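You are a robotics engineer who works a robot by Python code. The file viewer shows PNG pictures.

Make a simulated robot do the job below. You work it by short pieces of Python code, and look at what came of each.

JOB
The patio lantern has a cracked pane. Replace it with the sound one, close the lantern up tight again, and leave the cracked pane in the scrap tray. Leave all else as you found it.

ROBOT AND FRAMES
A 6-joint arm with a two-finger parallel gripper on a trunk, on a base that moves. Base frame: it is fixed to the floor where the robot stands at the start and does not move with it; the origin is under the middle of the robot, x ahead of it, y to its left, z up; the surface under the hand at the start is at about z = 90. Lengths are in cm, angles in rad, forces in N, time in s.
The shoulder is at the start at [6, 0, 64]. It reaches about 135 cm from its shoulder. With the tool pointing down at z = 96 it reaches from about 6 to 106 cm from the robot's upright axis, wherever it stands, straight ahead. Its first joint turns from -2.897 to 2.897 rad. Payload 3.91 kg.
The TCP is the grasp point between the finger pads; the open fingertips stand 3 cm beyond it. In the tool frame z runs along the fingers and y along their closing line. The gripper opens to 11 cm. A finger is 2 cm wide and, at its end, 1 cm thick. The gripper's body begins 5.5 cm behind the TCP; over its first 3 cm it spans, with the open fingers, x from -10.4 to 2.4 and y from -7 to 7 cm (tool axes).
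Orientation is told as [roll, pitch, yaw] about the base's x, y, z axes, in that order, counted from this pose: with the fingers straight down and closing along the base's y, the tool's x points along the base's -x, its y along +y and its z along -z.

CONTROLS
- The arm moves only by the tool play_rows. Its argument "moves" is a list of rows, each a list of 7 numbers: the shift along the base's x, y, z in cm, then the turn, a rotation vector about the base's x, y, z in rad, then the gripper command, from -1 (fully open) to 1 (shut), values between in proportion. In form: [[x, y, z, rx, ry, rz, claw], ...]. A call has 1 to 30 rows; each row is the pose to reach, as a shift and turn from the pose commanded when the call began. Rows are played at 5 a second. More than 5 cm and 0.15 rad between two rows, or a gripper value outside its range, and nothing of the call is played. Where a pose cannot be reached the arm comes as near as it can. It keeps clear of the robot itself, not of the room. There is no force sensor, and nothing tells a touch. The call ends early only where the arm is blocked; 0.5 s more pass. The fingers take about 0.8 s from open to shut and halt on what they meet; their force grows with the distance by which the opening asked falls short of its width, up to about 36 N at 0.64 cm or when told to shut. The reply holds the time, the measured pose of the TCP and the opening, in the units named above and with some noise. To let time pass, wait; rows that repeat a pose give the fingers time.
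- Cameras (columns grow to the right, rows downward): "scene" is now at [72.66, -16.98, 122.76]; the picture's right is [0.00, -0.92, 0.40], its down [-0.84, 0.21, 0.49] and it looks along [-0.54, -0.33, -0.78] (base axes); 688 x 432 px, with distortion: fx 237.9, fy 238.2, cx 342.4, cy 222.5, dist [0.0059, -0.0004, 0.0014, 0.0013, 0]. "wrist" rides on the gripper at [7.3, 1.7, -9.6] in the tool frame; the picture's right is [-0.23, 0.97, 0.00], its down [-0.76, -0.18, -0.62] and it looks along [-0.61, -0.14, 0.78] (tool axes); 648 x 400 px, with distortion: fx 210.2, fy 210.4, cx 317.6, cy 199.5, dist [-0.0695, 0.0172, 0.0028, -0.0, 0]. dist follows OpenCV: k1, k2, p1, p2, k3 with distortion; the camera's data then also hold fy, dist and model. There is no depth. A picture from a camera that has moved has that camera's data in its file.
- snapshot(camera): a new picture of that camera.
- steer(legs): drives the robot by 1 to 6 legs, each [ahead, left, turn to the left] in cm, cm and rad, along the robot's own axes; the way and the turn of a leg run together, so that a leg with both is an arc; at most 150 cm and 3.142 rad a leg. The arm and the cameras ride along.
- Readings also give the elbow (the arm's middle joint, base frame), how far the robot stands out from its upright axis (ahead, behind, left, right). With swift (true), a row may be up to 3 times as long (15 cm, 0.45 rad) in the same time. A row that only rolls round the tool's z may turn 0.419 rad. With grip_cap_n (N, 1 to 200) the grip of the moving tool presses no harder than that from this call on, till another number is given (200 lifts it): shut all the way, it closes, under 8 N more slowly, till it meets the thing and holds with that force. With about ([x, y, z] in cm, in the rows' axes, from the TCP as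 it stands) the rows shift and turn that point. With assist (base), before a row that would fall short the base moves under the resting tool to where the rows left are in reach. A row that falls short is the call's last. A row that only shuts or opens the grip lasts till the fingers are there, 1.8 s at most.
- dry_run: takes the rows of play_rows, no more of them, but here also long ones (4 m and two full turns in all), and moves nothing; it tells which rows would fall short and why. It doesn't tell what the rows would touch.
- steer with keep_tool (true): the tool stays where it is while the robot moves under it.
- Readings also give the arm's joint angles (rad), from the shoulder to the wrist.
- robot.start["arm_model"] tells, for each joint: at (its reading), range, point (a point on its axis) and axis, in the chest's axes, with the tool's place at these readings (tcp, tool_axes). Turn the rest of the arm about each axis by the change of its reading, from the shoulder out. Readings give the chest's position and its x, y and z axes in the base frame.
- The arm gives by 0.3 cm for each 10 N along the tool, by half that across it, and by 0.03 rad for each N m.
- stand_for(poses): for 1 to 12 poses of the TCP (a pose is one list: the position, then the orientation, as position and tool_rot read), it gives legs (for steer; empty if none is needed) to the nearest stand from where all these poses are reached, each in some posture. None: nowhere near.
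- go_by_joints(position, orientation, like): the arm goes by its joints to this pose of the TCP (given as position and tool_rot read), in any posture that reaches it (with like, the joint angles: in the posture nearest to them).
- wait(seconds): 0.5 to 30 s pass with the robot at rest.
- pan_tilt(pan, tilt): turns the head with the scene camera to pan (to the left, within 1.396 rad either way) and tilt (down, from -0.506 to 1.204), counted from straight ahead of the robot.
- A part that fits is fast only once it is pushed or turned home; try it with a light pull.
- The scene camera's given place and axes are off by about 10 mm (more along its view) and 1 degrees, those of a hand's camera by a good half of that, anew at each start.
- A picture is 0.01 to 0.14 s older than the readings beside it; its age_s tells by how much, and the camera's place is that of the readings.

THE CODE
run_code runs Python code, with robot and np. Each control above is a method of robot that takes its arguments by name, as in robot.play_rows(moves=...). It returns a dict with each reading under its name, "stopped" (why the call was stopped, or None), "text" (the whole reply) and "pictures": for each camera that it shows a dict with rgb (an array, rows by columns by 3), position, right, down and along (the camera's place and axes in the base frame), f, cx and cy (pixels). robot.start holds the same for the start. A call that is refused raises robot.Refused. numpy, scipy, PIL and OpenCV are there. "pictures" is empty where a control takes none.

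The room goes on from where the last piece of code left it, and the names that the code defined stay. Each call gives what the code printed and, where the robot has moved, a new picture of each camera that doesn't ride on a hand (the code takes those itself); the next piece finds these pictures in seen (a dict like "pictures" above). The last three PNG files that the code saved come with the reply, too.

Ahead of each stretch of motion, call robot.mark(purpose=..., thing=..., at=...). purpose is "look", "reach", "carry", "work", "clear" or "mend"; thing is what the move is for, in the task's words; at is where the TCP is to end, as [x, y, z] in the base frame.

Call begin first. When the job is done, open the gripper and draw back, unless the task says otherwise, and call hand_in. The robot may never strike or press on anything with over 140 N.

Request:
begin()

```text
The code runs in /workdir/runs/start0.
time: 0.0
position: [67.68, -12.92, 119.15]
tool_rot: [0.0, 0.002, -0.001]
gripper_width: 11.02
joint angles: [0.208, 0.099, 0.0, 1.234, 0.0, 1.806, -0.208]
elbow: [16.02, -2.01, 122.51]
robot x, y, heading: [0.49, -0.08, 0.003]
stands out: [78.6, 30.5, 30.5, 30.5]
chest position: [6.33, -0.04, 63.95]
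chest axes: [[1.0, 0.0, -0.0034], [0.0, 1.0, 0.0005], [0.0034, -0.0005, 1.0]]
head pan, tilt: [-0.407, 0.565]
at 0 s; pictures: scene
```

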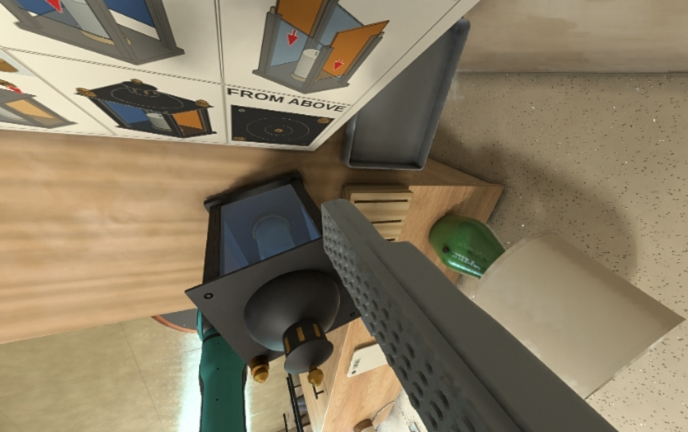

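```python
import pprint
from PIL import Image
s=robot.start
for k,v in s.items():
    if k!='pictures': print(k, ':', v)
for c,p in s['pictures'].items():
    print(c,{k:v for k,v in p.items() if k!='rgb'})
for cam in ['scene','wrist']:
    r=robot.snapshot(camera=cam)
    p=r['pictures'][cam]
    print(cam,{k:v for k,v in p.items() if k!='rgb'})
    Image.fromarray(p['rgb']).resize((p['rgb'].shape[1]*2,p['rgb'].shape[0]*2),Image.LANCZOS).save(cam+'.png')
```

```text
stopped : None
text : time: 0.0
position: [67.68, -12.92, 119.15]
tool_rot: [0.0, 0.002, -0.001]
gripper_width: 11.02
joint angles: [0.208, 0.099, 0.0, 1.234, 0.0, 1.806, -0.208]
elbow: [16.02, -2.01, 122.51]
robot x, y, heading: [0.49, -0.08, 0.003]
stands out: [78.6, 30.5, 30.5, 30.5]
chest position: [6.33, -0.04, 63.95]
chest axes: [[1.0, 0.0, -0.0034], [0.0, 1.0, 0.0005], [0.0034, -0.0005, 1.0]]
head pan, tilt: [-0.407, 0.565]
time : 0.0
position : [67.68, -12.92, 119.15]
tool_rot : [0.0, 0.002, -0.001]
gripper_width : 11.02
joint angles : [0.208, 0.099, 0.0, 1.234, 0.0, 1.806, -0.208]
elbow : [16.02, -2.01, 122.51]
robot x, y, heading : [0.49, -0.08, 0.003]
stands out : [78.6, 30.5, 30.5, 30.5]
chest position : [6.33, -0.04, 63.95]
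chest axes : [[1.0, 0.0, -0.0034], [0.0, 1.0, 0.0005], [0.0034, -0.0005, 1.0]]
head pan, tilt : [-0.407, 0.565]
arm_model : {'at': [0.20717, 0.09913, 0.0, 1.23342, 0.00052, 1.80659, -0.20717], 'range': [[-2.86234, 2.86234], [-1.46608, 2.05949], [0.0, 0.0], [0.03491, 2.56563], [-2.86234, 2.86234], [-2.00713, 2.00713], [-3.00197, 3.00197]], 'point': [[-0.17, 0.03, -14.93], [-0.22, 0.03, 0.07], [1.45, -0.32, 17.77], [9.83, -2.09, 58.64], [25.39, -5.36, 67.32], [60.75, -12.8, 76.22], [60.79, -12.8, 69.22]], 'axis': [[0.0034, -0.0005, -1.0], [0.2057, 0.9786, 0.0002], [0.0, 0.0, 0.0], [0.2057, 0.9786, 0.0002], [0.9502, -0.1998, 0.2392], [0.2056, 0.9786, 0.0008], [0.0059, -0.0005, -1.0]], 'slides': [False, False, False, False, False, False, False], 'tcp': [60.87, -12.81, 55.72], 'tool_axes': [[-1.0, -0.0001, -0.0059], [-0.0001, 1.0, -0.0005], [0.0059, -0.0005, -1.0]]}
scene {'position': array([ 72.66, -16.98, 122.76]), 'right': array([ 4.000e-04, -9.185e-01,  3.955e-01]), 'down': array([-0.8444,  0.2116,  0.4922]), 'along': array([-0.5358, -0.3341, -0.7754]), 'f': 237.9, 'cx': 342.4, 'cy': 222.5, 'fy': 238.2, 'dist': array([ 0.0059, -0.0004,  0.0014,  0.0013,  0.    ]), 'model': 'radial', 'age_s': 0.039}
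wrist {'position': array([ 60.45, -11.17, 128.73]), 'right': array([2.277e-01, 9.738e-01, 6.000e-04]), 'down': array([ 0.7626, -0.1787,  0.6217]), 'along': array([ 0.6055, -0.141 , -0.7833]), 'f': 210.2, 'cx': 317.6, 'cy': 199.5, 'fy': 210.4, 'dist': array([-0.0695,  0.0172,  0.0028, -0.    ,  0.    ]), 'model': 'radial', 'age_s': 0.052}
scene {'position': array([ 72.66, -16.98, 122.76]), 'right': array([ 4.000e-04, -9.185e-01,  3.955e-01]), 'down': array([-0.8444,  0.2116,  0.4922]), 'along': array([-0.5358, -0.3341, -0.7754]), 'f': 237.9, 'cx': 342.4, 'cy': 222.5, 'fy': 238.2, 'dist': array([ 0.0059, -0.0004,  0.0014,  0.0013,  0.    ]), 'model': 'radial', 'age_s': 0.039}
wrist {'position': array([ 60.45, -11.17, 128.73]), 'right': array([2.277e-01, 9.738e-01, 6.000e-04]), 'down': array([ 0.7626, -0.1787,  0.6217]), 'along': array([ 0.6055, -0.141 , -0.7833]), 'f': 210.2, 'cx': 317.6, 'cy': 199.5, 'fy': 210.4, 'dist': array([-0.0695,  0.0172,  0.0028, -0.    ,  0.    ]), 'model': 'radial', 'age_s': 0.052}
at 0 s; pictures: scene.png, wrist.png
```

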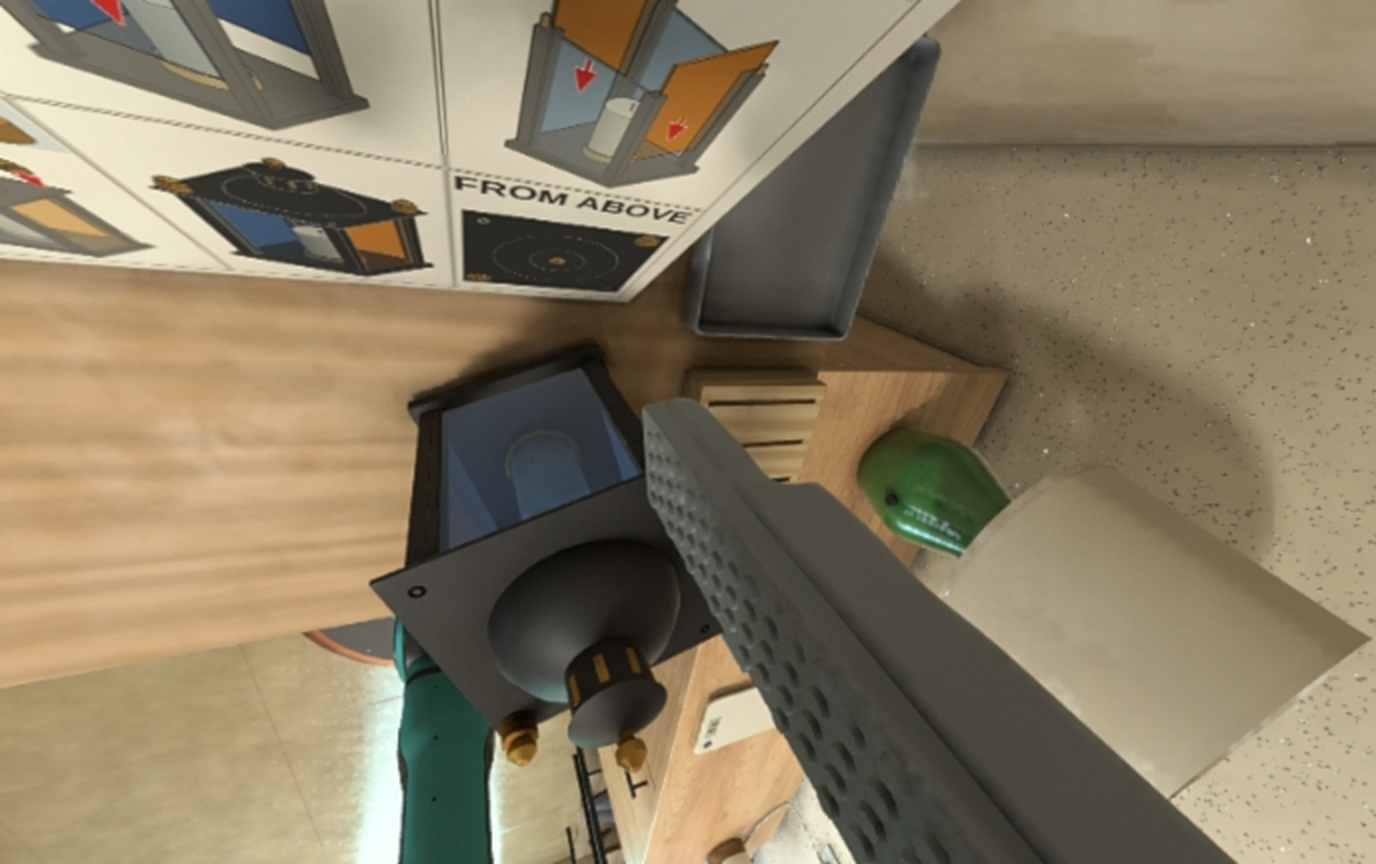

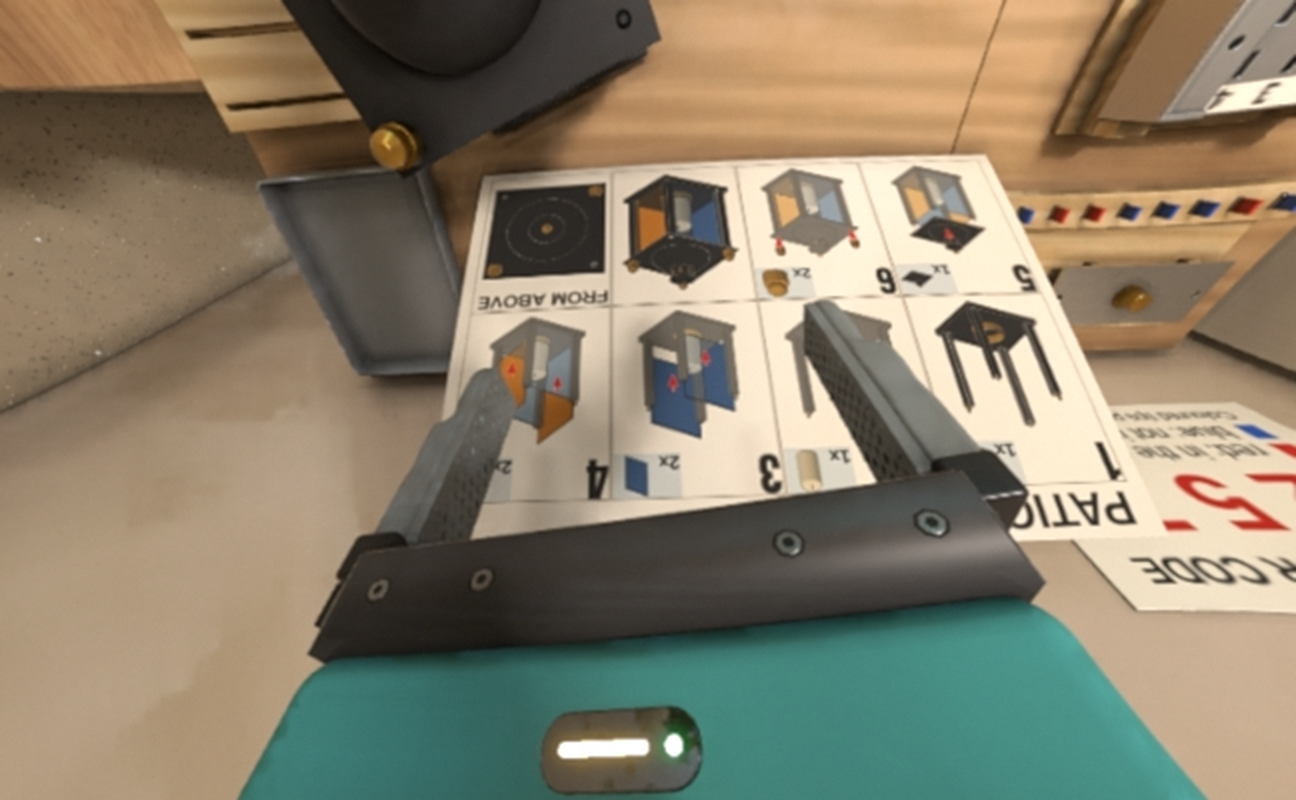

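```python
import cv2, numpy as np
from scipy.spatial.transform import Rotation as Rot
np.set_printoptions(precision=3,suppress=True)
def K(p): return np.array([[p['f'],0,p['cx']],[0,p.get('fy',p['f']),p['cy']],[0,0,1.]])
def RM(p): return np.array([p['right'],p['down'],p['along']],float)
def ray(p,uv):
    u=cv2.undistortPointsIter(np.array([[uv]],float),K(p),np.array(p['dist'],float),None,None,(3,100,1e-9))[0,0]
    d=RM(p).T@np.array([u[0],u[1],1.]); return np.array(p['position'],float),d/np.linalg.norm(d)
def onz(p,uv,z):
    o,d=ray(p,uv); return o+d*(z-o[2])/d[2]
def proj(p,X):
    X=np.atleast_2d(np.array(X,float)); c=(X-np.array(p['position']))@RM(p).T
    uv,_=cv2.projectPoints(c,np.zeros(3),np.zeros(3),K(p),np.array(p['dist'],float)); return uv[:,0]
def tri(obs):
    A=np.zeros((3,3));b=np.zeros(3);rs=[]
    for p,uv in obs:
        o,d=ray(p,uv);M=np.eye(3)-np.outer(d,d);A+=M;b+=M@o;rs.append((o,M))
    X=np.linalg.solve(A,b); return X,[round(float(np.linalg.norm(M@(X-o))),2) for o,M in rs]
def crop(p,box,sc,name,rot=0,grid=True,gamma=1.0):
    x0,y0,x1,y1=box; im=p['rgb'][y0:y1,x0:x1]
    if gamma!=1: im=(255*(im/255.)**gamma).astype(np.uint8)
    im=cv2.resize(im,None,fx=sc,fy=sc,interpolation=cv2.INTER_CUBIC)
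    if grid and rot==0:
        st=10 if sc>=6 else (20 if sc>=3 else 50)
        for x in range((x0//st+1)*st,x1,st):
            X=int((x-x0+.5)*sc); cv2.line(im,(X,0),(X,8),(255,255,0),1); cv2.putText(im,str(x),(X-12,20),0,.38,(255,255,0),1)
        for y in range((y0//st+1)*st,y1,st):
            Y=int((y-y0+.5)*sc); cv2.line(im,(0,Y),(8,Y),(255,255,0),1); cv2.putText(im,str(y),(10,Y+4),0,.38,(255,255,0),1)
    I=Image.fromarray(im)
    if rot: I=I.rotate(rot,expand=True)
    I.save(name)
def snap(c): return robot.snapshot(camera=c)['pictures'][c]
P={}
P['s0']=snap('scene');P['w0']=snap('wrist')
crop(P['w0'],(210,65,600,285),4,'a.png',rot=180)
crop(P['s0'],(170,160,420,432),4,'b.png',gamma=.7)
# triangulate
print(tri([(P['s0'],(208.5,296)),(P['w0'],(311.5,9.5))]))
print(tri([(P['s0'],(186,291)),(P['w0'],(330,20))]))
print(tri([(P['s0'],(313,151)),(P['w0'],(241.5,87.5))]))
```

```text
(array([ 58.161, -11.784, 107.086]), [0.66, 0.66])
(array([ 59.121, -10.503, 106.945]), [0.68, 0.68])
(array([ 63.706, -25.447,  91.254]), [0.72, 0.72])
at 0 s; pictures: a.png, b.png
```

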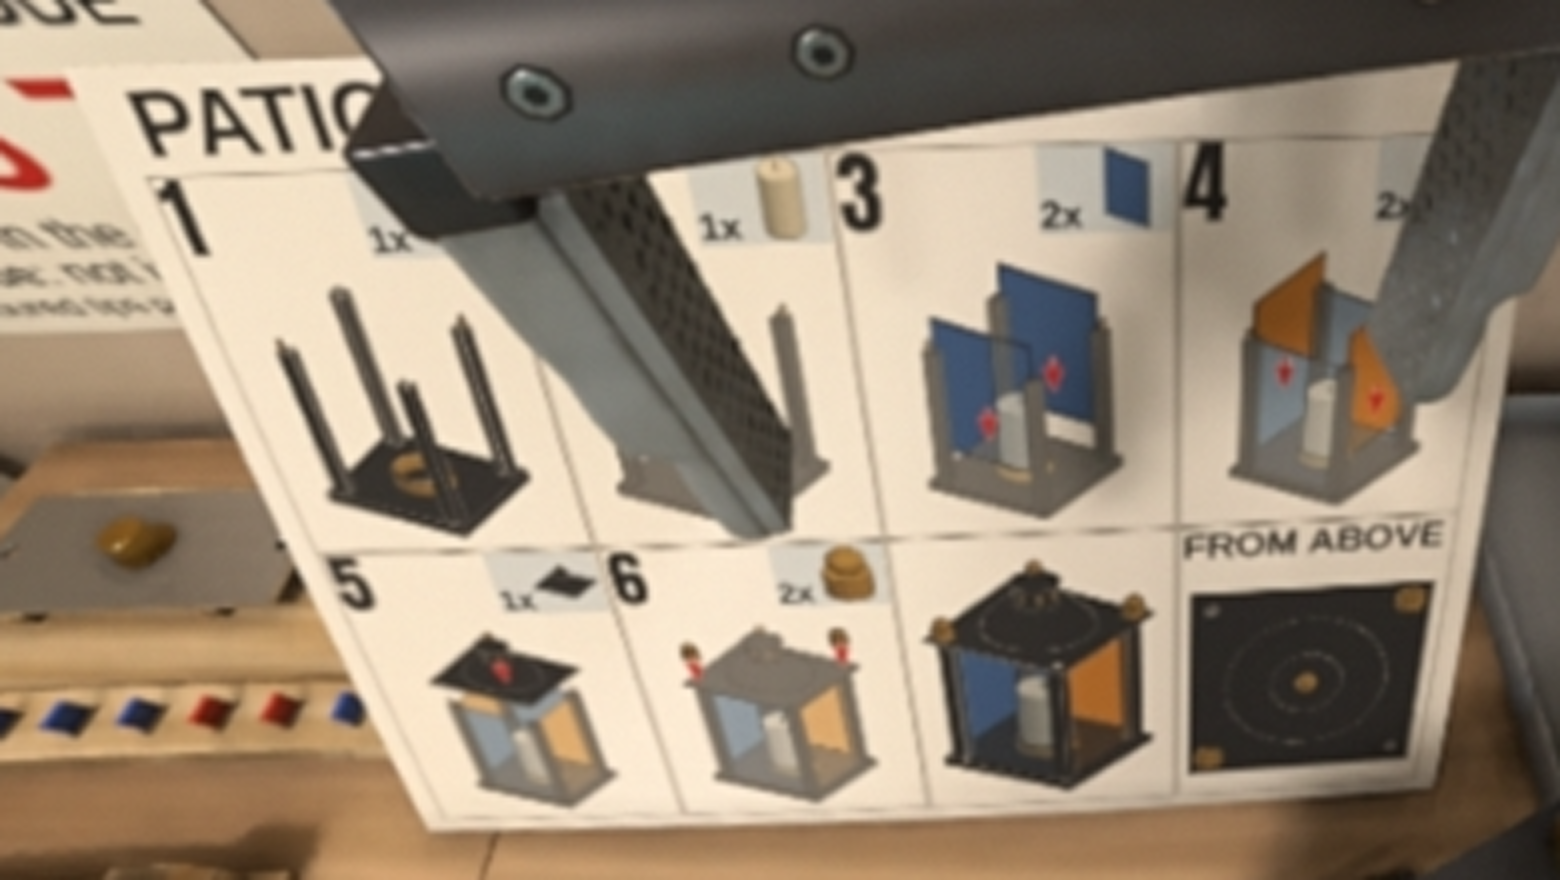

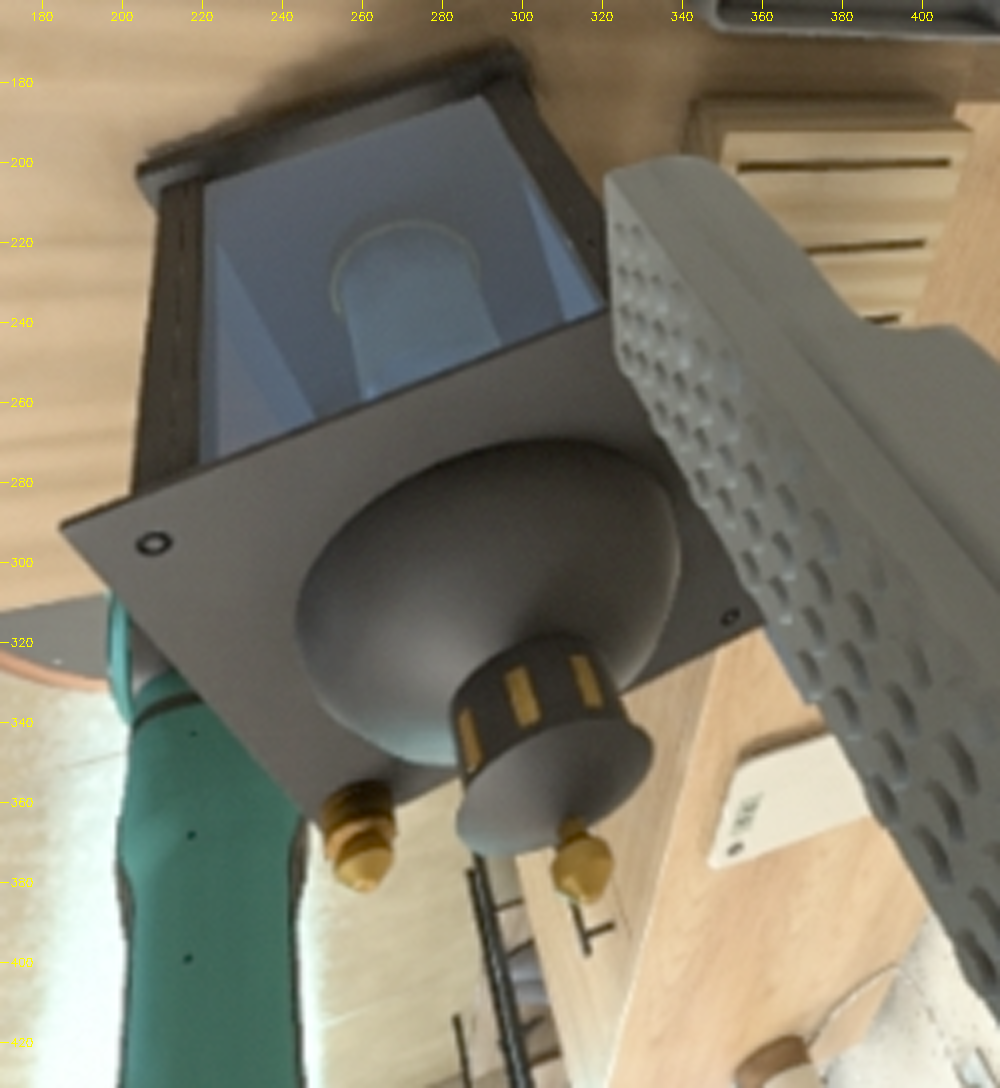

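```python
robot.mark(purpose='look',thing='patio lantern and counter',at=[67.7,-12.9,119.2])
r=robot.pan_tilt(pan=0.25,tilt=0.6)
print(r['text'])
P['s1']=r['pictures']['scene'] if 'scene' in r['pictures'] else snap('scene')
print({k:v for k,v in P['s1'].items() if k!='rgb'})
crop(P['s1'],(0,0,688,432),2,'a.png')
```

```text
time: 1.1
position: [67.7, -12.88, 119.12]
tool_rot: [0.002, 0.002, -0.001]
gripper_width: 11.02
joint angles: [0.206, 0.099, 0.0, 1.234, 0.0, 1.806, -0.206]
elbow: [16.37, -2.46, 122.38]
robot x, y, heading: [0.49, -0.08, 0.003]
stands out: [78.6, 30.5, 30.5, 30.5]
chest position: [6.33, -0.04, 63.95]
chest axes: [[1.0, 0.0, -0.0034], [0.0, 1.0, 0.0005], [0.0034, -0.0005, 1.0]]
head pan, tilt: [-0.286, 0.572]
cut short: leg 1
{'position': array([ 72.61, -15.78, 122.34]), 'right': array([ 0.001, -0.959,  0.282]), 'down': array([-0.84 ,  0.153,  0.521]), 'along': array([-0.543, -0.237, -0.805]), 'f': 237.9, 'cx': 342.4, 'cy': 222.5, 'fy': 238.2, 'dist': array([ 0.006, -0.   ,  0.001,  0.001,  0.   ]), 'model': 'radial', 'age_s': 0.019}
at 1 s; pictures: scene, a.png
```

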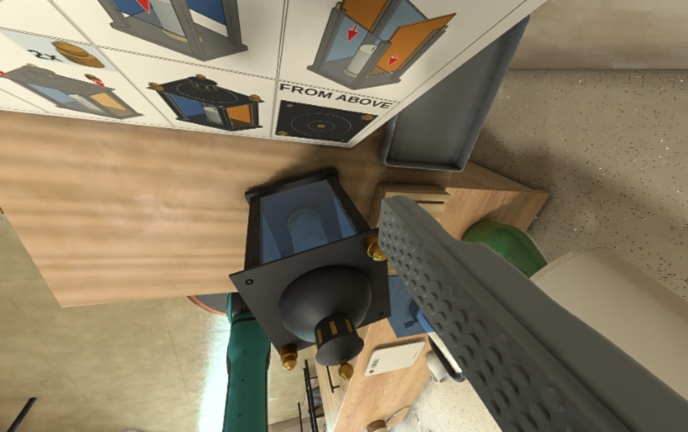

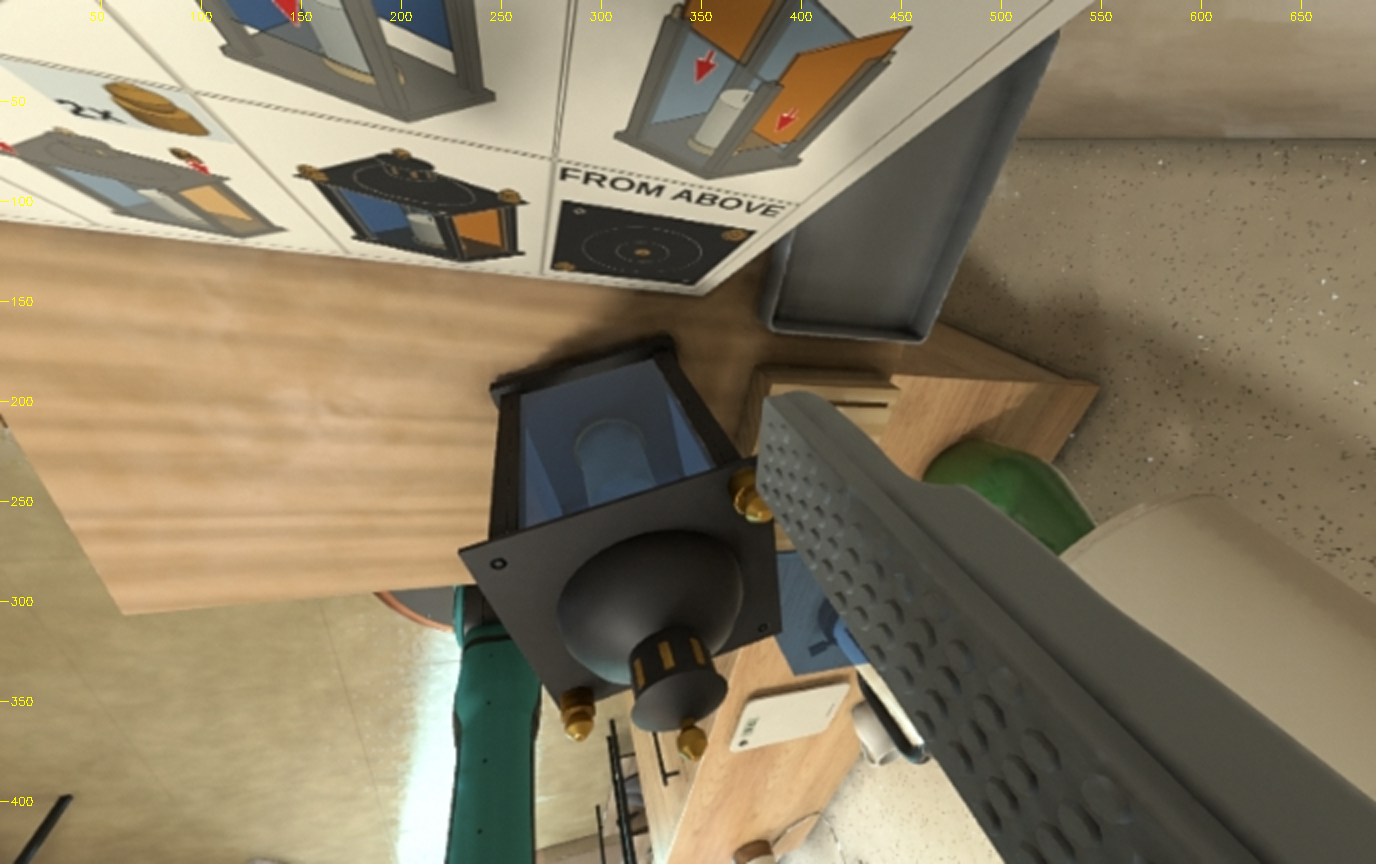

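```python
print(r['stopped'], [k for k in r])
P['w1']=snap('wrist')
print({k:v for k,v in P['w1'].items() if k!='rgb'})
crop(P['w1'],(100,0,400,200),4,'a.png',gamma=.7)
crop(P['s1'],(220,160,470,400),4,'b.png',gamma=.6)
d=np.abs(P['w1']['rgb'].astype(int)-P['w0']['rgb'].astype(int)).sum(2)
Image.fromarray(np.clip(d*2,0,255).astype(np.uint8)).save('c.png')
```

```text
None ['stopped', 'text', 'time', 'position', 'tool_rot', 'gripper_width', 'joint angles', 'elbow', 'robot x, y, heading', 'stands out', 'chest position', 'chest axes', 'head pan, tilt', 'cut short', 'pictures']
{'position': array([ 60.49, -11.13, 128.71]), 'right': array([0.228, 0.974, 0.001]), 'down': array([ 0.763, -0.179,  0.621]), 'along': array([ 0.605, -0.141, -0.784]), 'f': 210.2, 'cx': 317.6, 'cy': 199.5, 'fy': 210.4, 'dist': array([-0.07 ,  0.017,  0.003, -0.   ,  0.   ]), 'model': 'radial', 'age_s': 0.032}
at 1 s; pictures: a.png, b.png, c.png
```

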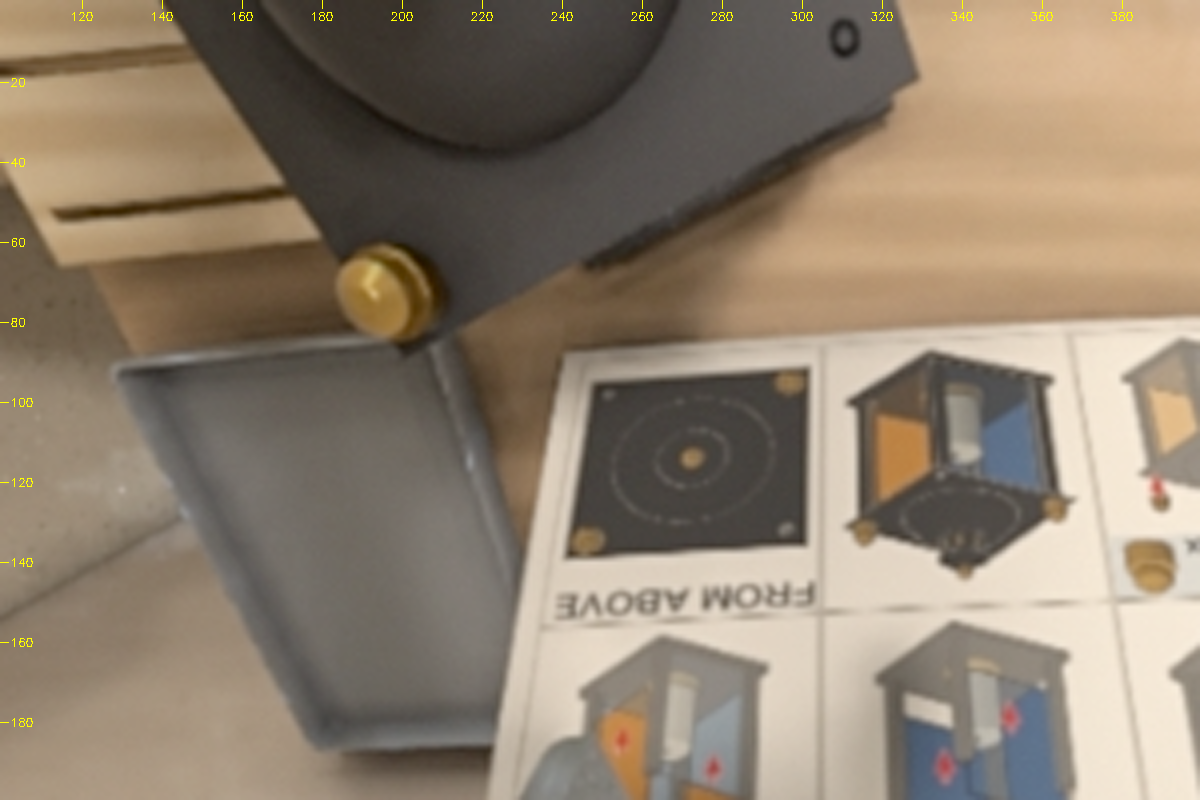

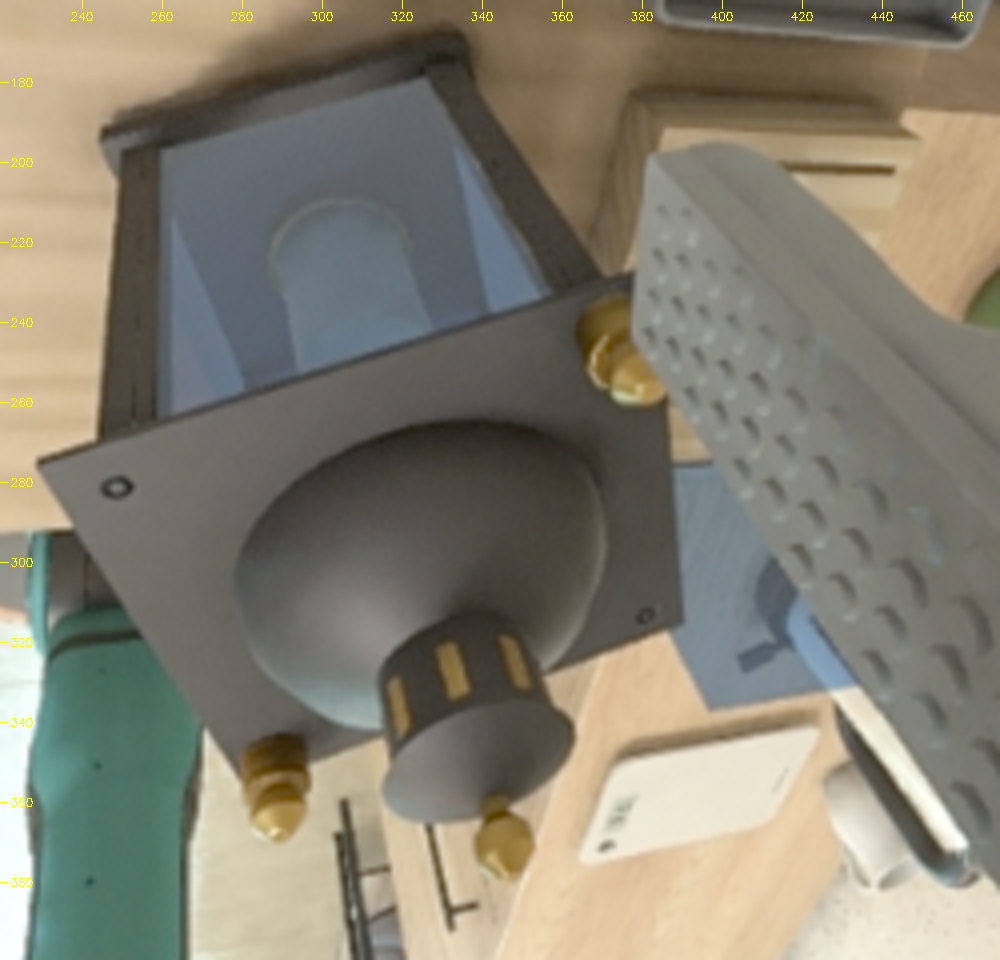

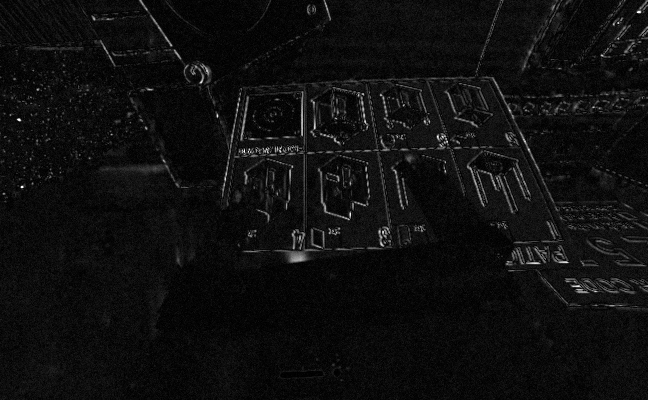

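```python
s1,w1,s0=P['s1'],P['w1'],P['s0']
print('pin',tri([(s1,(248.6,281.2)),(w1,(310.5,8.7))]))
print('corner',tri([(s1,(229,275)),(w1,(329,18.5))]))
print('nut top',tri([(s1,(380,256)),(w1,(193,72.5))]))
print('sheet',tri([(s1,(352,147)),(w1,(240.5,87.5))]))
print('tray',tri([(s1,(462,170)),(w1,(128,92))]))
print('tray',tri([(s1,(385,165)),(w1,(212,84))]))
print('tray far',tri([(s1,(529,17)),(w1,(178,186))]))
print('rack',tri([(s1,(449,194)),(w1,(114,66))]))
print('base',tri([(s1,(335,168)),(w1,(246,66))]))
print('base',tri([(s1,(245,193)),(w1,(322,27))]))
print('sheet x',tri([(s1,(277.5,79)),(w1,(305,153))]))
for uv in [(229,275),(390,315),(281,358),(248.6,281.2),(381,313.5)]: print(uv,onz(s1,uv,107))
for uv in [(61,306),(230,292),(0,207)]: print(uv,onz(s1,uv,90))
for uv in [(494,77),(500,0),(478,80),(530,65)]: print(uv,onz(w1,uv,90.5))
o,d=ray(w1,(582,268));print(o,d,[o+d*t for t in (20,25,30)])
```

```text
pin (array([ 58.167, -11.74 , 106.978]), [0.58, 0.58])
corner (array([ 59.088, -10.438, 106.838]), [0.59, 0.59])
nut top (array([ 60.107, -22.261, 109.078]), [0.53, 0.53])
sheet (array([ 63.743, -25.555,  91.197]), [0.7, 0.7])
tray (array([ 59.56 , -42.448,  93.733]), [0.68, 0.68])
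tray (array([ 62.016, -28.643,  94.608]), [1.04, 1.04])
tray far (array([ 77.129, -44.507,  94.862]), [0.61, 0.61])
rack (array([ 56.053, -40.965,  94.372]), [0.44, 0.44])
base (array([ 61.048, -23.249,  91.226]), [0.58, 0.58])
base (array([ 58.929, -10.79 ,  91.232]), [0.68, 0.68])
sheet x (array([ 72.162, -16.234, 102.882]), [0.65, 0.65])
(229, 275) [ 59.079 -11.063 107.   ]
(390, 315) [ 48.296 -26.121 107.   ]
(281, 358) [ 45.794 -13.233 107.   ]
(248.6, 281.2) [ 58.022 -12.303 107.   ]
(381, 313.5) [ 49.036 -24.904 107.   ]
(61, 306) [44.404 16.185 90.   ]
(230, 292) [40.241 -5.077 90.   ]
(0, 207) [59.948 13.509 90.   ]
(494, 77) [71.328 16.36  90.5  ]
(500, 0) [61.32  14.594 90.5  ]
(478, 80) [71.278 13.771 90.5  ]
(530, 65) [70.661 21.733 90.5  ]
[ 60.49 -11.13 128.71] [ 0.685  0.649 -0.332] [array([ 74.186,   1.844, 122.069]), array([ 77.61 ,   5.088, 120.409]), array([ 81.034,   8.331, 118.749])]
at 1 s; pictures: none, as the robot has not moved
```

```python
def online(p,uv,xy):
    o,d=ray(p,uv); t=((np.array(xy)-o[:2])@d[:2])/(d[:2]@d[:2]); return o+d*t
for n,uv in [('tip',(347,378)),('ball',(345.5,371)),('capbase',(343.5,360)),('caprim',(339,350))]: print(n,online(s1,uv,(53.5,-18.6)))
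print('nut',online(s1,(289,367),(47.0,-14.2)),onz(s1,(288,349),107))
R0=np.diag([-1.,1,-1])
def toolR(rpy): return Rot.from_euler('xyz',rpy).as_matrix()@R0
cmd={'p':np.array([67.69,-12.90,119.15]),'yaw':0.0,'w':11.0}
def claw(w): return float(np.clip(1-2*w/11.0,-1,1))
def plan(wps,v=3.6,om=0.13,acc=3,smooth=1.0,start=None):
    """wps: list of (x,y,z,yaw,width). returns absolute samples"""
    st=start if start is not None else [*cmd['p'],cmd['yaw'],cmd['w']]
    W=np.array([st]+[list(w) for w in wps],float)
    seg=[max(np.linalg.norm(b[:3]-a[:3])/v,abs(b[3]-a[3])/om,abs(b[4]-a[4])/3.0,1e-3) for a,b in zip(W[:-1],W[1:])]
    S=np.r_[0,np.cumsum(seg)];L=S[-1]
    ss=np.linspace(0,L,600);D=np.array([np.interp(ss,S,W[:,i]) for i in range(5)]).T
    if len(wps)>1 and smooth>0:
        k=max(1,int(smooth*0.5/L*600));k=min(k,250)
        pad=np.r_[2*D[0]-D[k:0:-1],D,2*D[-1]-D[-2:-k-2:-1]]
        ker=np.ones(2*k+1)/(2*k+1);D=np.array([np.convolve(pad[:,i],ker,'valid') for i in range(5)]).T
    n=int(np.ceil(L+acc-1)) if L>1 else max(2,int(np.ceil(acc*np.sqrt(L))))
    vel=np.minimum(np.minimum(np.arange(1,n+1),np.arange(n,0,-1))/acc,1.0)
    u=np.cumsum(vel)/vel.sum()*L
    return np.array([np.interp(u,ss,D[:,i]) for i in range(5)]).T
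def torows(A):
    return [[*map(float,a[:3]-cmd['p']),0.,0.,float(a[3]-cmd['yaw']),claw(a[4])] for a in A]
LOG=[]
def brief(r):
    print({k:r[k] for k in r if k in('stopped','time','position','tool_rot','gripper_width','joint angles','head pan, tilt') or k not in('text','pictures','elbow','robot x, y, heading','stands out','chest position','chest axes')})
def play(A,**kw):
    A=np.array(A,float)
    for i in range(0,len(A),30):
        B=A[i:i+30]; r=robot.play_rows(moves=torows(B),**kw)
        cmd['p']=B[-1,:3].copy();cmd['yaw']=float(B[-1,3]);cmd['w']=float(B[-1,4]); LOG.append(r['text']); brief(r)
        if r['stopped'] or np.linalg.norm(np.array(r['position'])-cmd['p'])>1.0:
            print('!!! OFF',r['text']); break
    return r
def go(wps,v=3.6,om=0.13,acc=3,smooth=1.0,**kw): return play(plan(wps,v,om,acc,smooth),**kw)
V={}
def look(name):
    out=[]
    for c,k in(('scene','s'),('wrist','w')):
        r=robot.snapshot(camera=c);p=r['pictures'][c]
        for kk in ('position','tool_rot','gripper_width','head pan, tilt','joint angles'):
            if kk in r: p['r_'+kk]=r[kk]
        P[k+name]=p;out.append(p)
    return out
r=robot.snapshot(camera='wrist');print(r['text'],list(r))
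A=plan([(65,-13,124,0,9),(56,-12,125,-0.3,8)]);print(A)
print(robot.dry_run(moves=torows(A))['text'])
for yw in (-3,-2.5,-2,2,2.5,3):
    print(yw,robot.dry_run(moves=torows(np.array([[47,-14,124,yw/2,5],[47,-14,111,yw,5]])))['text'])
```

```text
tip [ 53.488 -18.518 114.228]
ball [ 53.493 -18.552 113.741]
capbase [ 53.505 -18.635 112.939]
caprim [ 53.488 -18.513 112.078]
nut [ 47.009 -14.067 108.839] [ 47.112 -14.155 107.   ]
taken ['stopped', 'text', 'taken', 'pictures']
[[ 67.216 -12.918 120.004   0.     10.648]
 [ 66.268 -12.953 121.713   0.      9.943]
 [ 64.534 -12.926 123.801  -0.02    9.042]
 [ 61.792 -12.644 124.356  -0.107   8.644]
 [ 58.896 -12.322 124.678  -0.203   8.322]
 [ 56.965 -12.107 124.893  -0.268   8.107]
 [ 56.    -12.    125.     -0.3     8.   ]]
every row is in reach
-3 every row is in reach
-2.5 every row is in reach
-2 every row is in reach
2 every row is in reach
2.5 every row is in reach
3 would fall short: row 2 (row 2: joint 6 at its end (1 is at the shoulder); short by 2.6 cm and 0.314 rad; another posture of the arm reaches the last pose; with assist the robot looks for a place from which the rows are in reach)
at 1 s; pictures: scene
```

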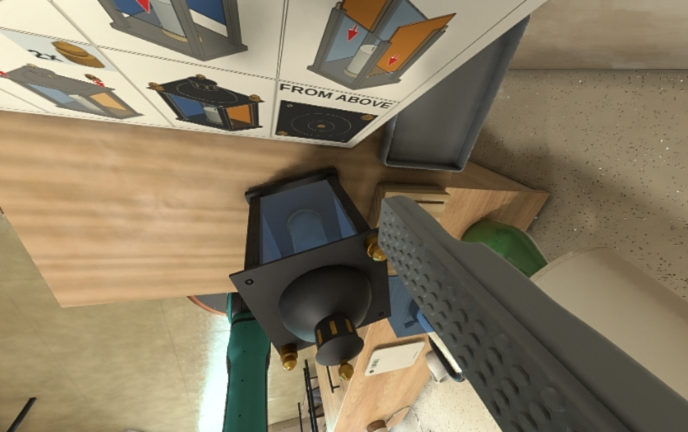

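```python
robot.mark(purpose='reach',thing='front roof nut of the lantern',at=[47,-14,110.5])
r=go([(64,-12.5,123,0,10),(50,-10,126,0,8)])
s,w=look('2')
print({k:v for k,v in s.items() if k!='rgb'})
crop(s,(0,0,688,432),2,'a.png');crop(w,(0,0,648,400),2,'b.png')
```

```text
{'stopped': None, 'time': 4.1, 'position': [49.99, -9.92, 126.05], 'tool_rot': [0.002, 0.002, -0.001], 'gripper_width': 8.04, 'joint angles': [0.225, -0.159, 0.0, 1.372, 0.002, 1.929, -0.223], "joints allow a turn about the tool's z of": [2.618, -2.269], 'head pan, tilt': [-0.286, 0.572]}
{'position': array([ 54.9 , -12.9 , 129.31]), 'right': array([ 0.  , -0.96,  0.28]), 'down': array([-0.84 ,  0.152,  0.521]), 'along': array([-0.543, -0.236, -0.806]), 'f': 237.9, 'cx': 342.4, 'cy': 222.5, 'fy': 238.2, 'dist': array([ 0.006, -0.   ,  0.001,  0.001,  0.   ]), 'model': 'radial', 'age_s': 0.031}
at 4 s; pictures: scene, a.png, b.png
```

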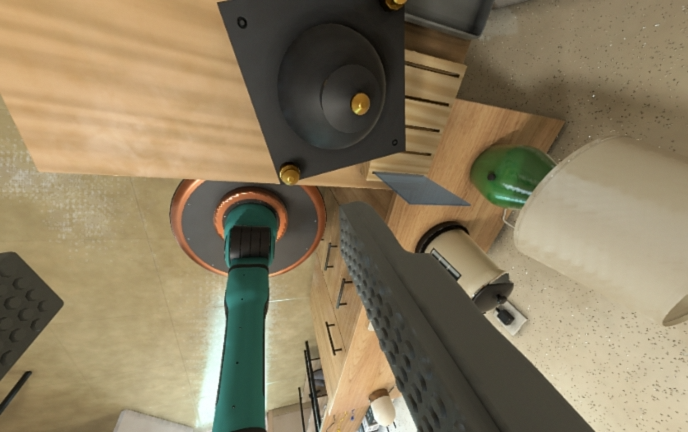

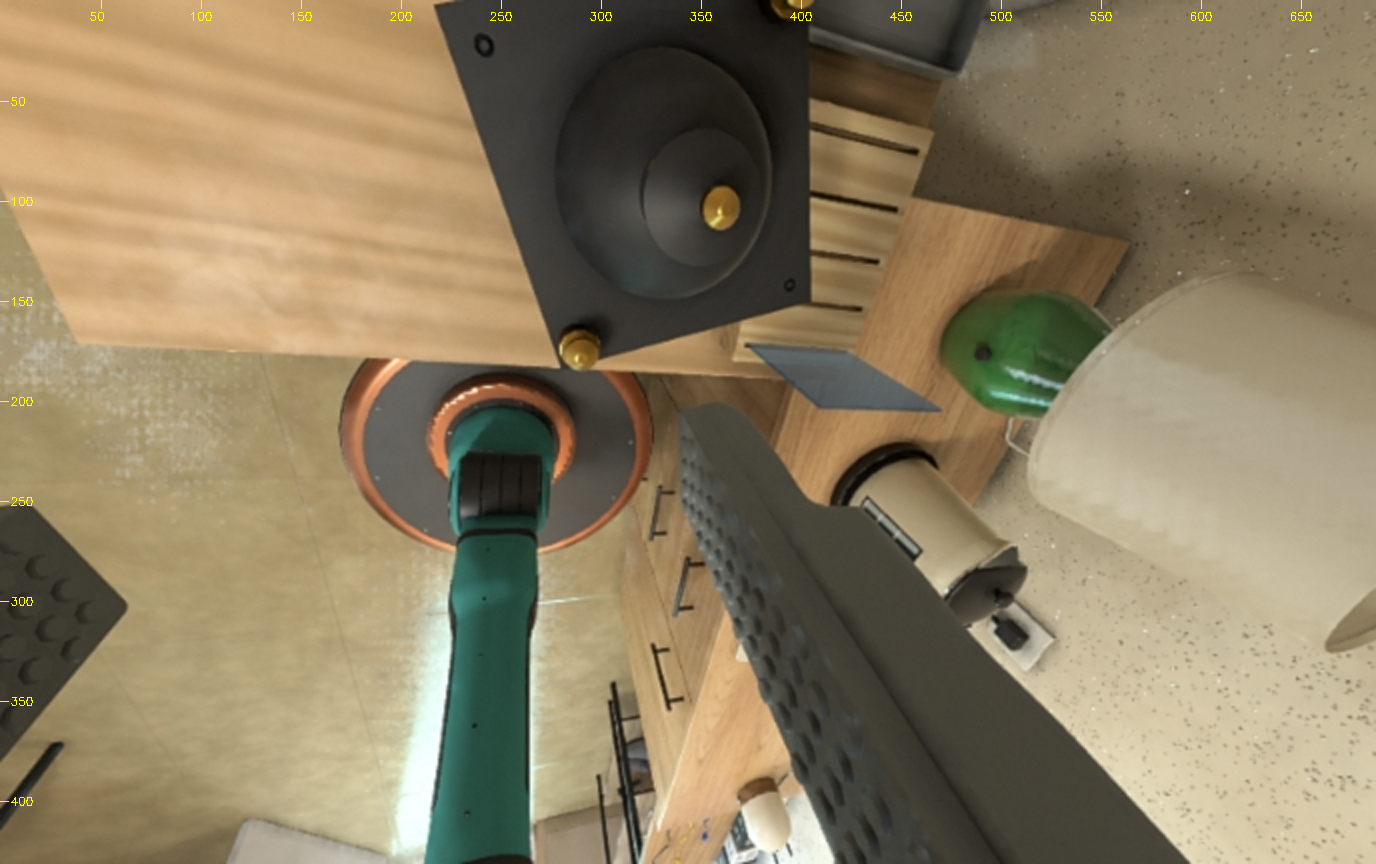

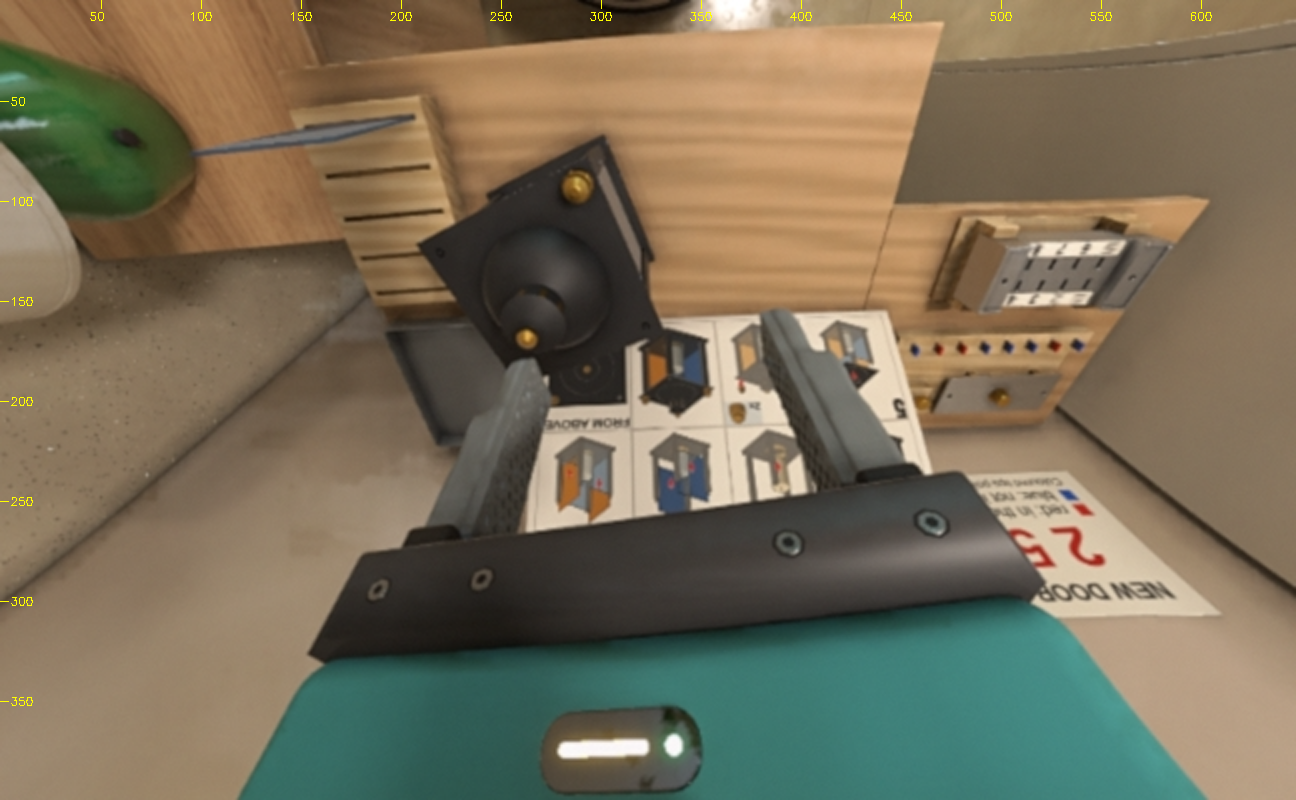

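```python
def dr(poses):
    return robot.dry_run(moves=torows(np.array(poses,float)))['text']
print(r['text'])
for z in (50,40,30,25,20,15):
    print(z,dr([[30,45,90,0.8,8],[0,50,60,1.5,8],[0,38,z,1.57,8]]))
for z in (50,40,30,25,20,15):
    print(z,dr([[30,45,90,-0.8,8],[0,50,60,-1.5,8],[0,38,z,-1.57,8]]))
```

```text
time: 4.1
position: [49.99, -9.92, 126.05]
tool_rot: [0.002, 0.002, -0.001]
gripper_width: 8.04
joint angles: [0.225, -0.159, 0.0, 1.372, 0.002, 1.929, -0.223]
elbow: [1.29, 1.1, 123.08]
joints allow a turn about the tool's z of: [2.618, -2.269]
robot x, y, heading: [0.49, -0.08, 0.003]
stands out: [60.9, 30.5, 30.5, 30.5]
chest position: [6.16, -0.04, 64.02]
chest axes: [[1.0, 0.0, -0.002], [0.0, 1.0, 0.0003], [0.002, -0.0003, 1.0]]
head pan, tilt: [-0.286, 0.572]
50 would fall short: row 3 (row 3: joint 3 at its end (1 is at the shoulder); short by 3.0 cm and 0.017 rad; no clear posture reaches the last pose from here; it does with the base 10.0 cm ahead and 0.0 to the left; it does with the tool turned by [-0.192, -0.192, 0.0] rad about the base axes; with assist the robot looks for a place from which the rows are in reach)
40 would fall short: row 3 (row 3: joint 3 at its end (1 is at the shoulder); short by 5.9 cm and 0.017 rad; no clear posture reaches the last pose from here; it does with the base -7.1 cm ahead and -7.1 to the left; it does with the tool turned by [-0.192, -0.192, 0.0] rad about the base axes; with assist the robot looks for a place from which the rows are in reach)
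30 would fall short: row 3 (row 3: joint 3 at its end (1 is at the shoulder); short by 7.0 cm and 0.017 rad; no clear posture reaches the last pose from here; it does with the base -7.1 cm ahead and -7.1 to the left; it does with the tool turned by [-0.192, -0.192, 0.0] rad about the base axes; with assist the robot looks for a place from which the rows are in reach)
25 would fall short: row 3 (row 3: the arm would meet the robot's body; short by 7.4 cm and 0.017 rad; no clear posture reaches the last pose from here; it does with the base -7.1 cm ahead and -7.1 to the left; it does with the tool turned by [-0.192, -0.192, 0.0] rad about the base axes; with assist the robot looks for a place from which the rows are in reach)
20 would fall short: row 3 (row 3: the arm would meet the robot's body; short by 8.3 cm and 0.0 rad; no clear posture reaches the last pose from here; it does with the base -7.1 cm ahead and -7.1 to the left; it does with the tool turned by [-0.192, -0.192, 0.0] rad about the base axes; with assist the robot looks for a place from which the rows are in reach)
15 would fall short: row 3 (row 3: the arm would meet the robot's body; short by 9.0 cm and 0.0 rad; no clear posture reaches the last pose from here; it does with the base -7.1 cm ahead and -7.1 to the left; it does with the tool turned by [-0.192, -0.192, 0.0] rad about the base axes; with assist the robot looks for a place from which the rows are in reach)
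50 would fall short: row 2, 3 (row 2: joint 6 at its end (1 is at the shoulder); short by 5.0 cm and 0.087 rad; no clear posture reaches the last pose from here; it does with the base 10.0 cm ahead and 0.0 to the left; it does with the tool turned by [-0.192, -0.192, 0.0] rad about the base axes; with assist the robot looks for a place from which the rows are in reach)
40 would fall short: row 2, 3 (row 2: joint 6 at its end (1 is at the shoulder); short by 5.0 cm and 0.087 rad; no clear posture reaches the last pose from here; it does with the base 0.0 cm ahead and -10.0 to the left; it does with the tool turned by [-0.192, -0.192, 0.0] rad about the base axes; with assist the robot looks for a place from which the rows are in reach)
30 would fall short: row 2, 3 (row 2: joint 6 at its end (1 is at the shoulder); short by 5.0 cm and 0.087 rad; no clear posture reaches the last pose from here; it does with the base -7.1 cm ahead and -7.1 to the left; it does with the tool turned by [-0.367, -0.367, 0.0] rad about the base axes; with assist the robot looks for a place from which the rows are in reach)
25 would fall short: row 2, 3 (row 2: joint 6 at its end (1 is at the shoulder); short by 5.0 cm and 0.087 rad; no clear posture reaches the last pose from here; it does with the base 0.0 cm ahead and -10.0 to the left; it does with the tool turned by [-0.367, -0.367, 0.0] rad about the base axes; with assist the robot looks for a place from which the rows are in reach)
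20 would fall short: row 2, 3 (row 2: joint 6 at its end (1 is at the shoulder); short by 5.0 cm and 0.087 rad; no clear posture reaches the last pose from here; it does with the base 0.0 cm ahead and -10.0 to the left; it does with the tool turned by [-0.367, -0.367, 0.0] rad about the base axes; with assist the robot looks for a place from which the rows are in reach)
15 would fall short: row 2, 3 (row 2: joint 6 at its end (1 is at the shoulder); short by 5.0 cm and 0.087 rad; no clear posture reaches the last pose from here; it does with the base 0.0 cm ahead and -10.0 to the left; it does with the tool turned by [-0.367, -0.367, 0.0] rad about the base axes; with assist the robot looks for a place from which the rows are in reach)
at 4 s; pictures: scene
```

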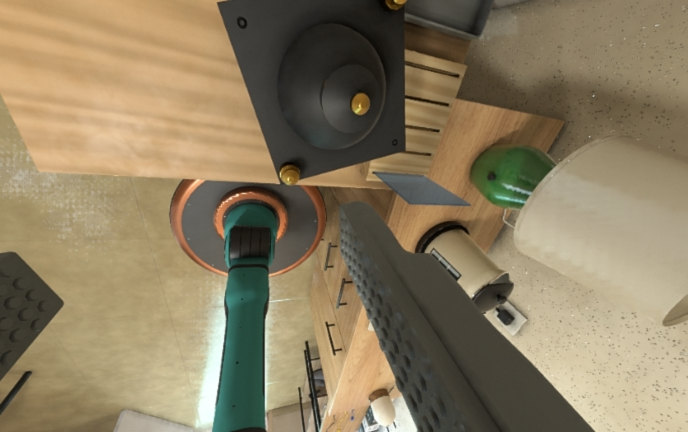

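```python
import time,re
def probe(rad,z,dy,ang=2.7):
    # tool at polar angle ang about the shoulder axis; dy = yaw relative to pointing outward
    c=np.array([0.49,-0.08]);u=np.array([np.cos(ang),np.sin(ang)])
    ps=[[6+55*np.cos(a),55*np.sin(a),zz,a+dy*f,8] for a,zz,f in[(0.9,95,.33),(1.8,65,.67)]]
    ps+=[[*(c+u*(rad+8)),40,ang+dy,8],[*(c+u*rad),33,ang+dy,8],[*(c+u*rad),z,ang+dy,8]]
    t=dr(ps); return t[:130]
t0=time.time()
for dy in (0,1.57,-1.57,2.7,-2.7):
    for z in (25,18,12,6):
        print(dy,z,probe(37,z,dy))
print(time.time()-t0)
```

```text
0 25 would fall short: row 4, 5 (row 4: the arm would meet the robot's body; short by 2.5 cm and 0.0 rad; no clear posture reaches the 
0 18 would fall short: row 4, 5 (row 4: the arm would meet the robot's body; short by 2.5 cm and 0.0 rad; no clear posture reaches the 
0 12 would fall short: row 4, 5 (row 4: the arm would meet the robot's body; short by 2.5 cm and 0.0 rad; no clear posture reaches the 
0 6 would fall short: row 4, 5 (row 4: the arm would meet the robot's body; short by 2.5 cm and 0.0 rad; no clear posture reaches the 
1.57 25 every row is in reach
1.57 18 every row is in reach
1.57 12 every row is in reach
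1.57 6 every row is in reach
-1.57 25 every row is in reach
-1.57 18 every row is in reach
-1.57 12 every row is in reach
-1.57 6 every row is in reach
2.7 25 would fall short: row 4, 5 (row 4: the arm would meet the robot's body; short by 4.4 cm and 0.0 rad; no clear posture reaches the 
2.7 18 would fall short: row 4, 5 (row 4: the arm would meet the robot's body; short by 4.4 cm and 0.0 rad; no clear posture reaches the 
2.7 12 would fall short: row 4, 5 (row 4: the arm would meet the robot's body; short by 4.4 cm and 0.0 rad; no clear posture reaches the 
2.7 6 would fall short: row 4, 5 (row 4: the arm would meet the robot's body; short by 4.4 cm and 0.0 rad; no clear posture reaches the 
-2.7 25 would fall short: row 4, 5 (row 4: the arm would meet the robot's body; short by 5.0 cm and 0.0 rad; no clear posture reaches the 
-2.7 18 would fall short: row 4, 5 (row 4: the arm would meet the robot's body; short by 5.0 cm and 0.0 rad; no clear posture reaches the 
-2.7 12 would fall short: row 4, 5 (row 4: the arm would meet the robot's body; short by 5.0 cm and 0.0 rad; no clear posture reaches the 
-2.7 6 would fall short: row 4, 5 (row 4: the arm would meet the robot's body; short by 5.0 cm and 0.0 rad; no clear posture reaches the 
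10.498512029647827
at 4 s; pictures: scene
```

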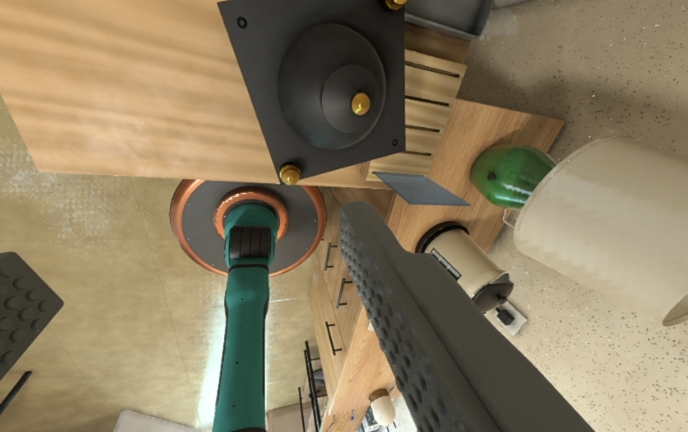

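```python
def probe2(rad,th,dy,ang=2.0,z=22,w=0.5):
    c=np.array([0.49,-0.08]);u=np.array([np.cos(ang),np.sin(ang)])
    rows=torows(np.array([[6+55*np.cos(a),55*np.sin(a),zz,a+dy*f,w] for a,zz,f in[(0.7,95,.33),(1.4,65,.67),(ang,45,.95)]]))
    Rt=Rot.from_rotvec([0,0,ang])*Rot.from_rotvec([0,th,0])*Rot.from_rotvec([0,0,dy])
    for rr in (50,rad):
        rows.append([*(np.r_[c+u*rr,z]-cmd['p']),*Rt.as_rotvec(),claw(w)])
    return robot.dry_run(moves=[[float(x) for x in q] for q in rows])['text']
def bis(th,dy):
    lo,hi=28,46
    t=probe2(hi,th,dy)
    if not t.startswith('every'): return t[:90]
    for i in range(7):
        m=(lo+hi)/2
        if probe2(m,th,dy).startswith('every'): hi=m
        else: lo=m
    return round(hi,2)
t0=time.time()
for th,dy in [(0,1.57),(0.5,1.57),(0,-2.7),(0.3,-2.7),(0.55,-2.7),(0.8,-2.7)]:
    print(th,dy,bis(th,dy),round(time.time()-t0))
```

```text
0 1.57 41.64 4
0.5 1.57 would fall short: row 4, 5 (row 4: joint 6 at its end (1 is at the shoulder); short by 10. 5
0 -2.7 41.5 8
0.3 -2.7 38.12 12
0.55 -2.7 35.45 15
0.8 -2.7 34.33 18
at 4 s; pictures: scene
```

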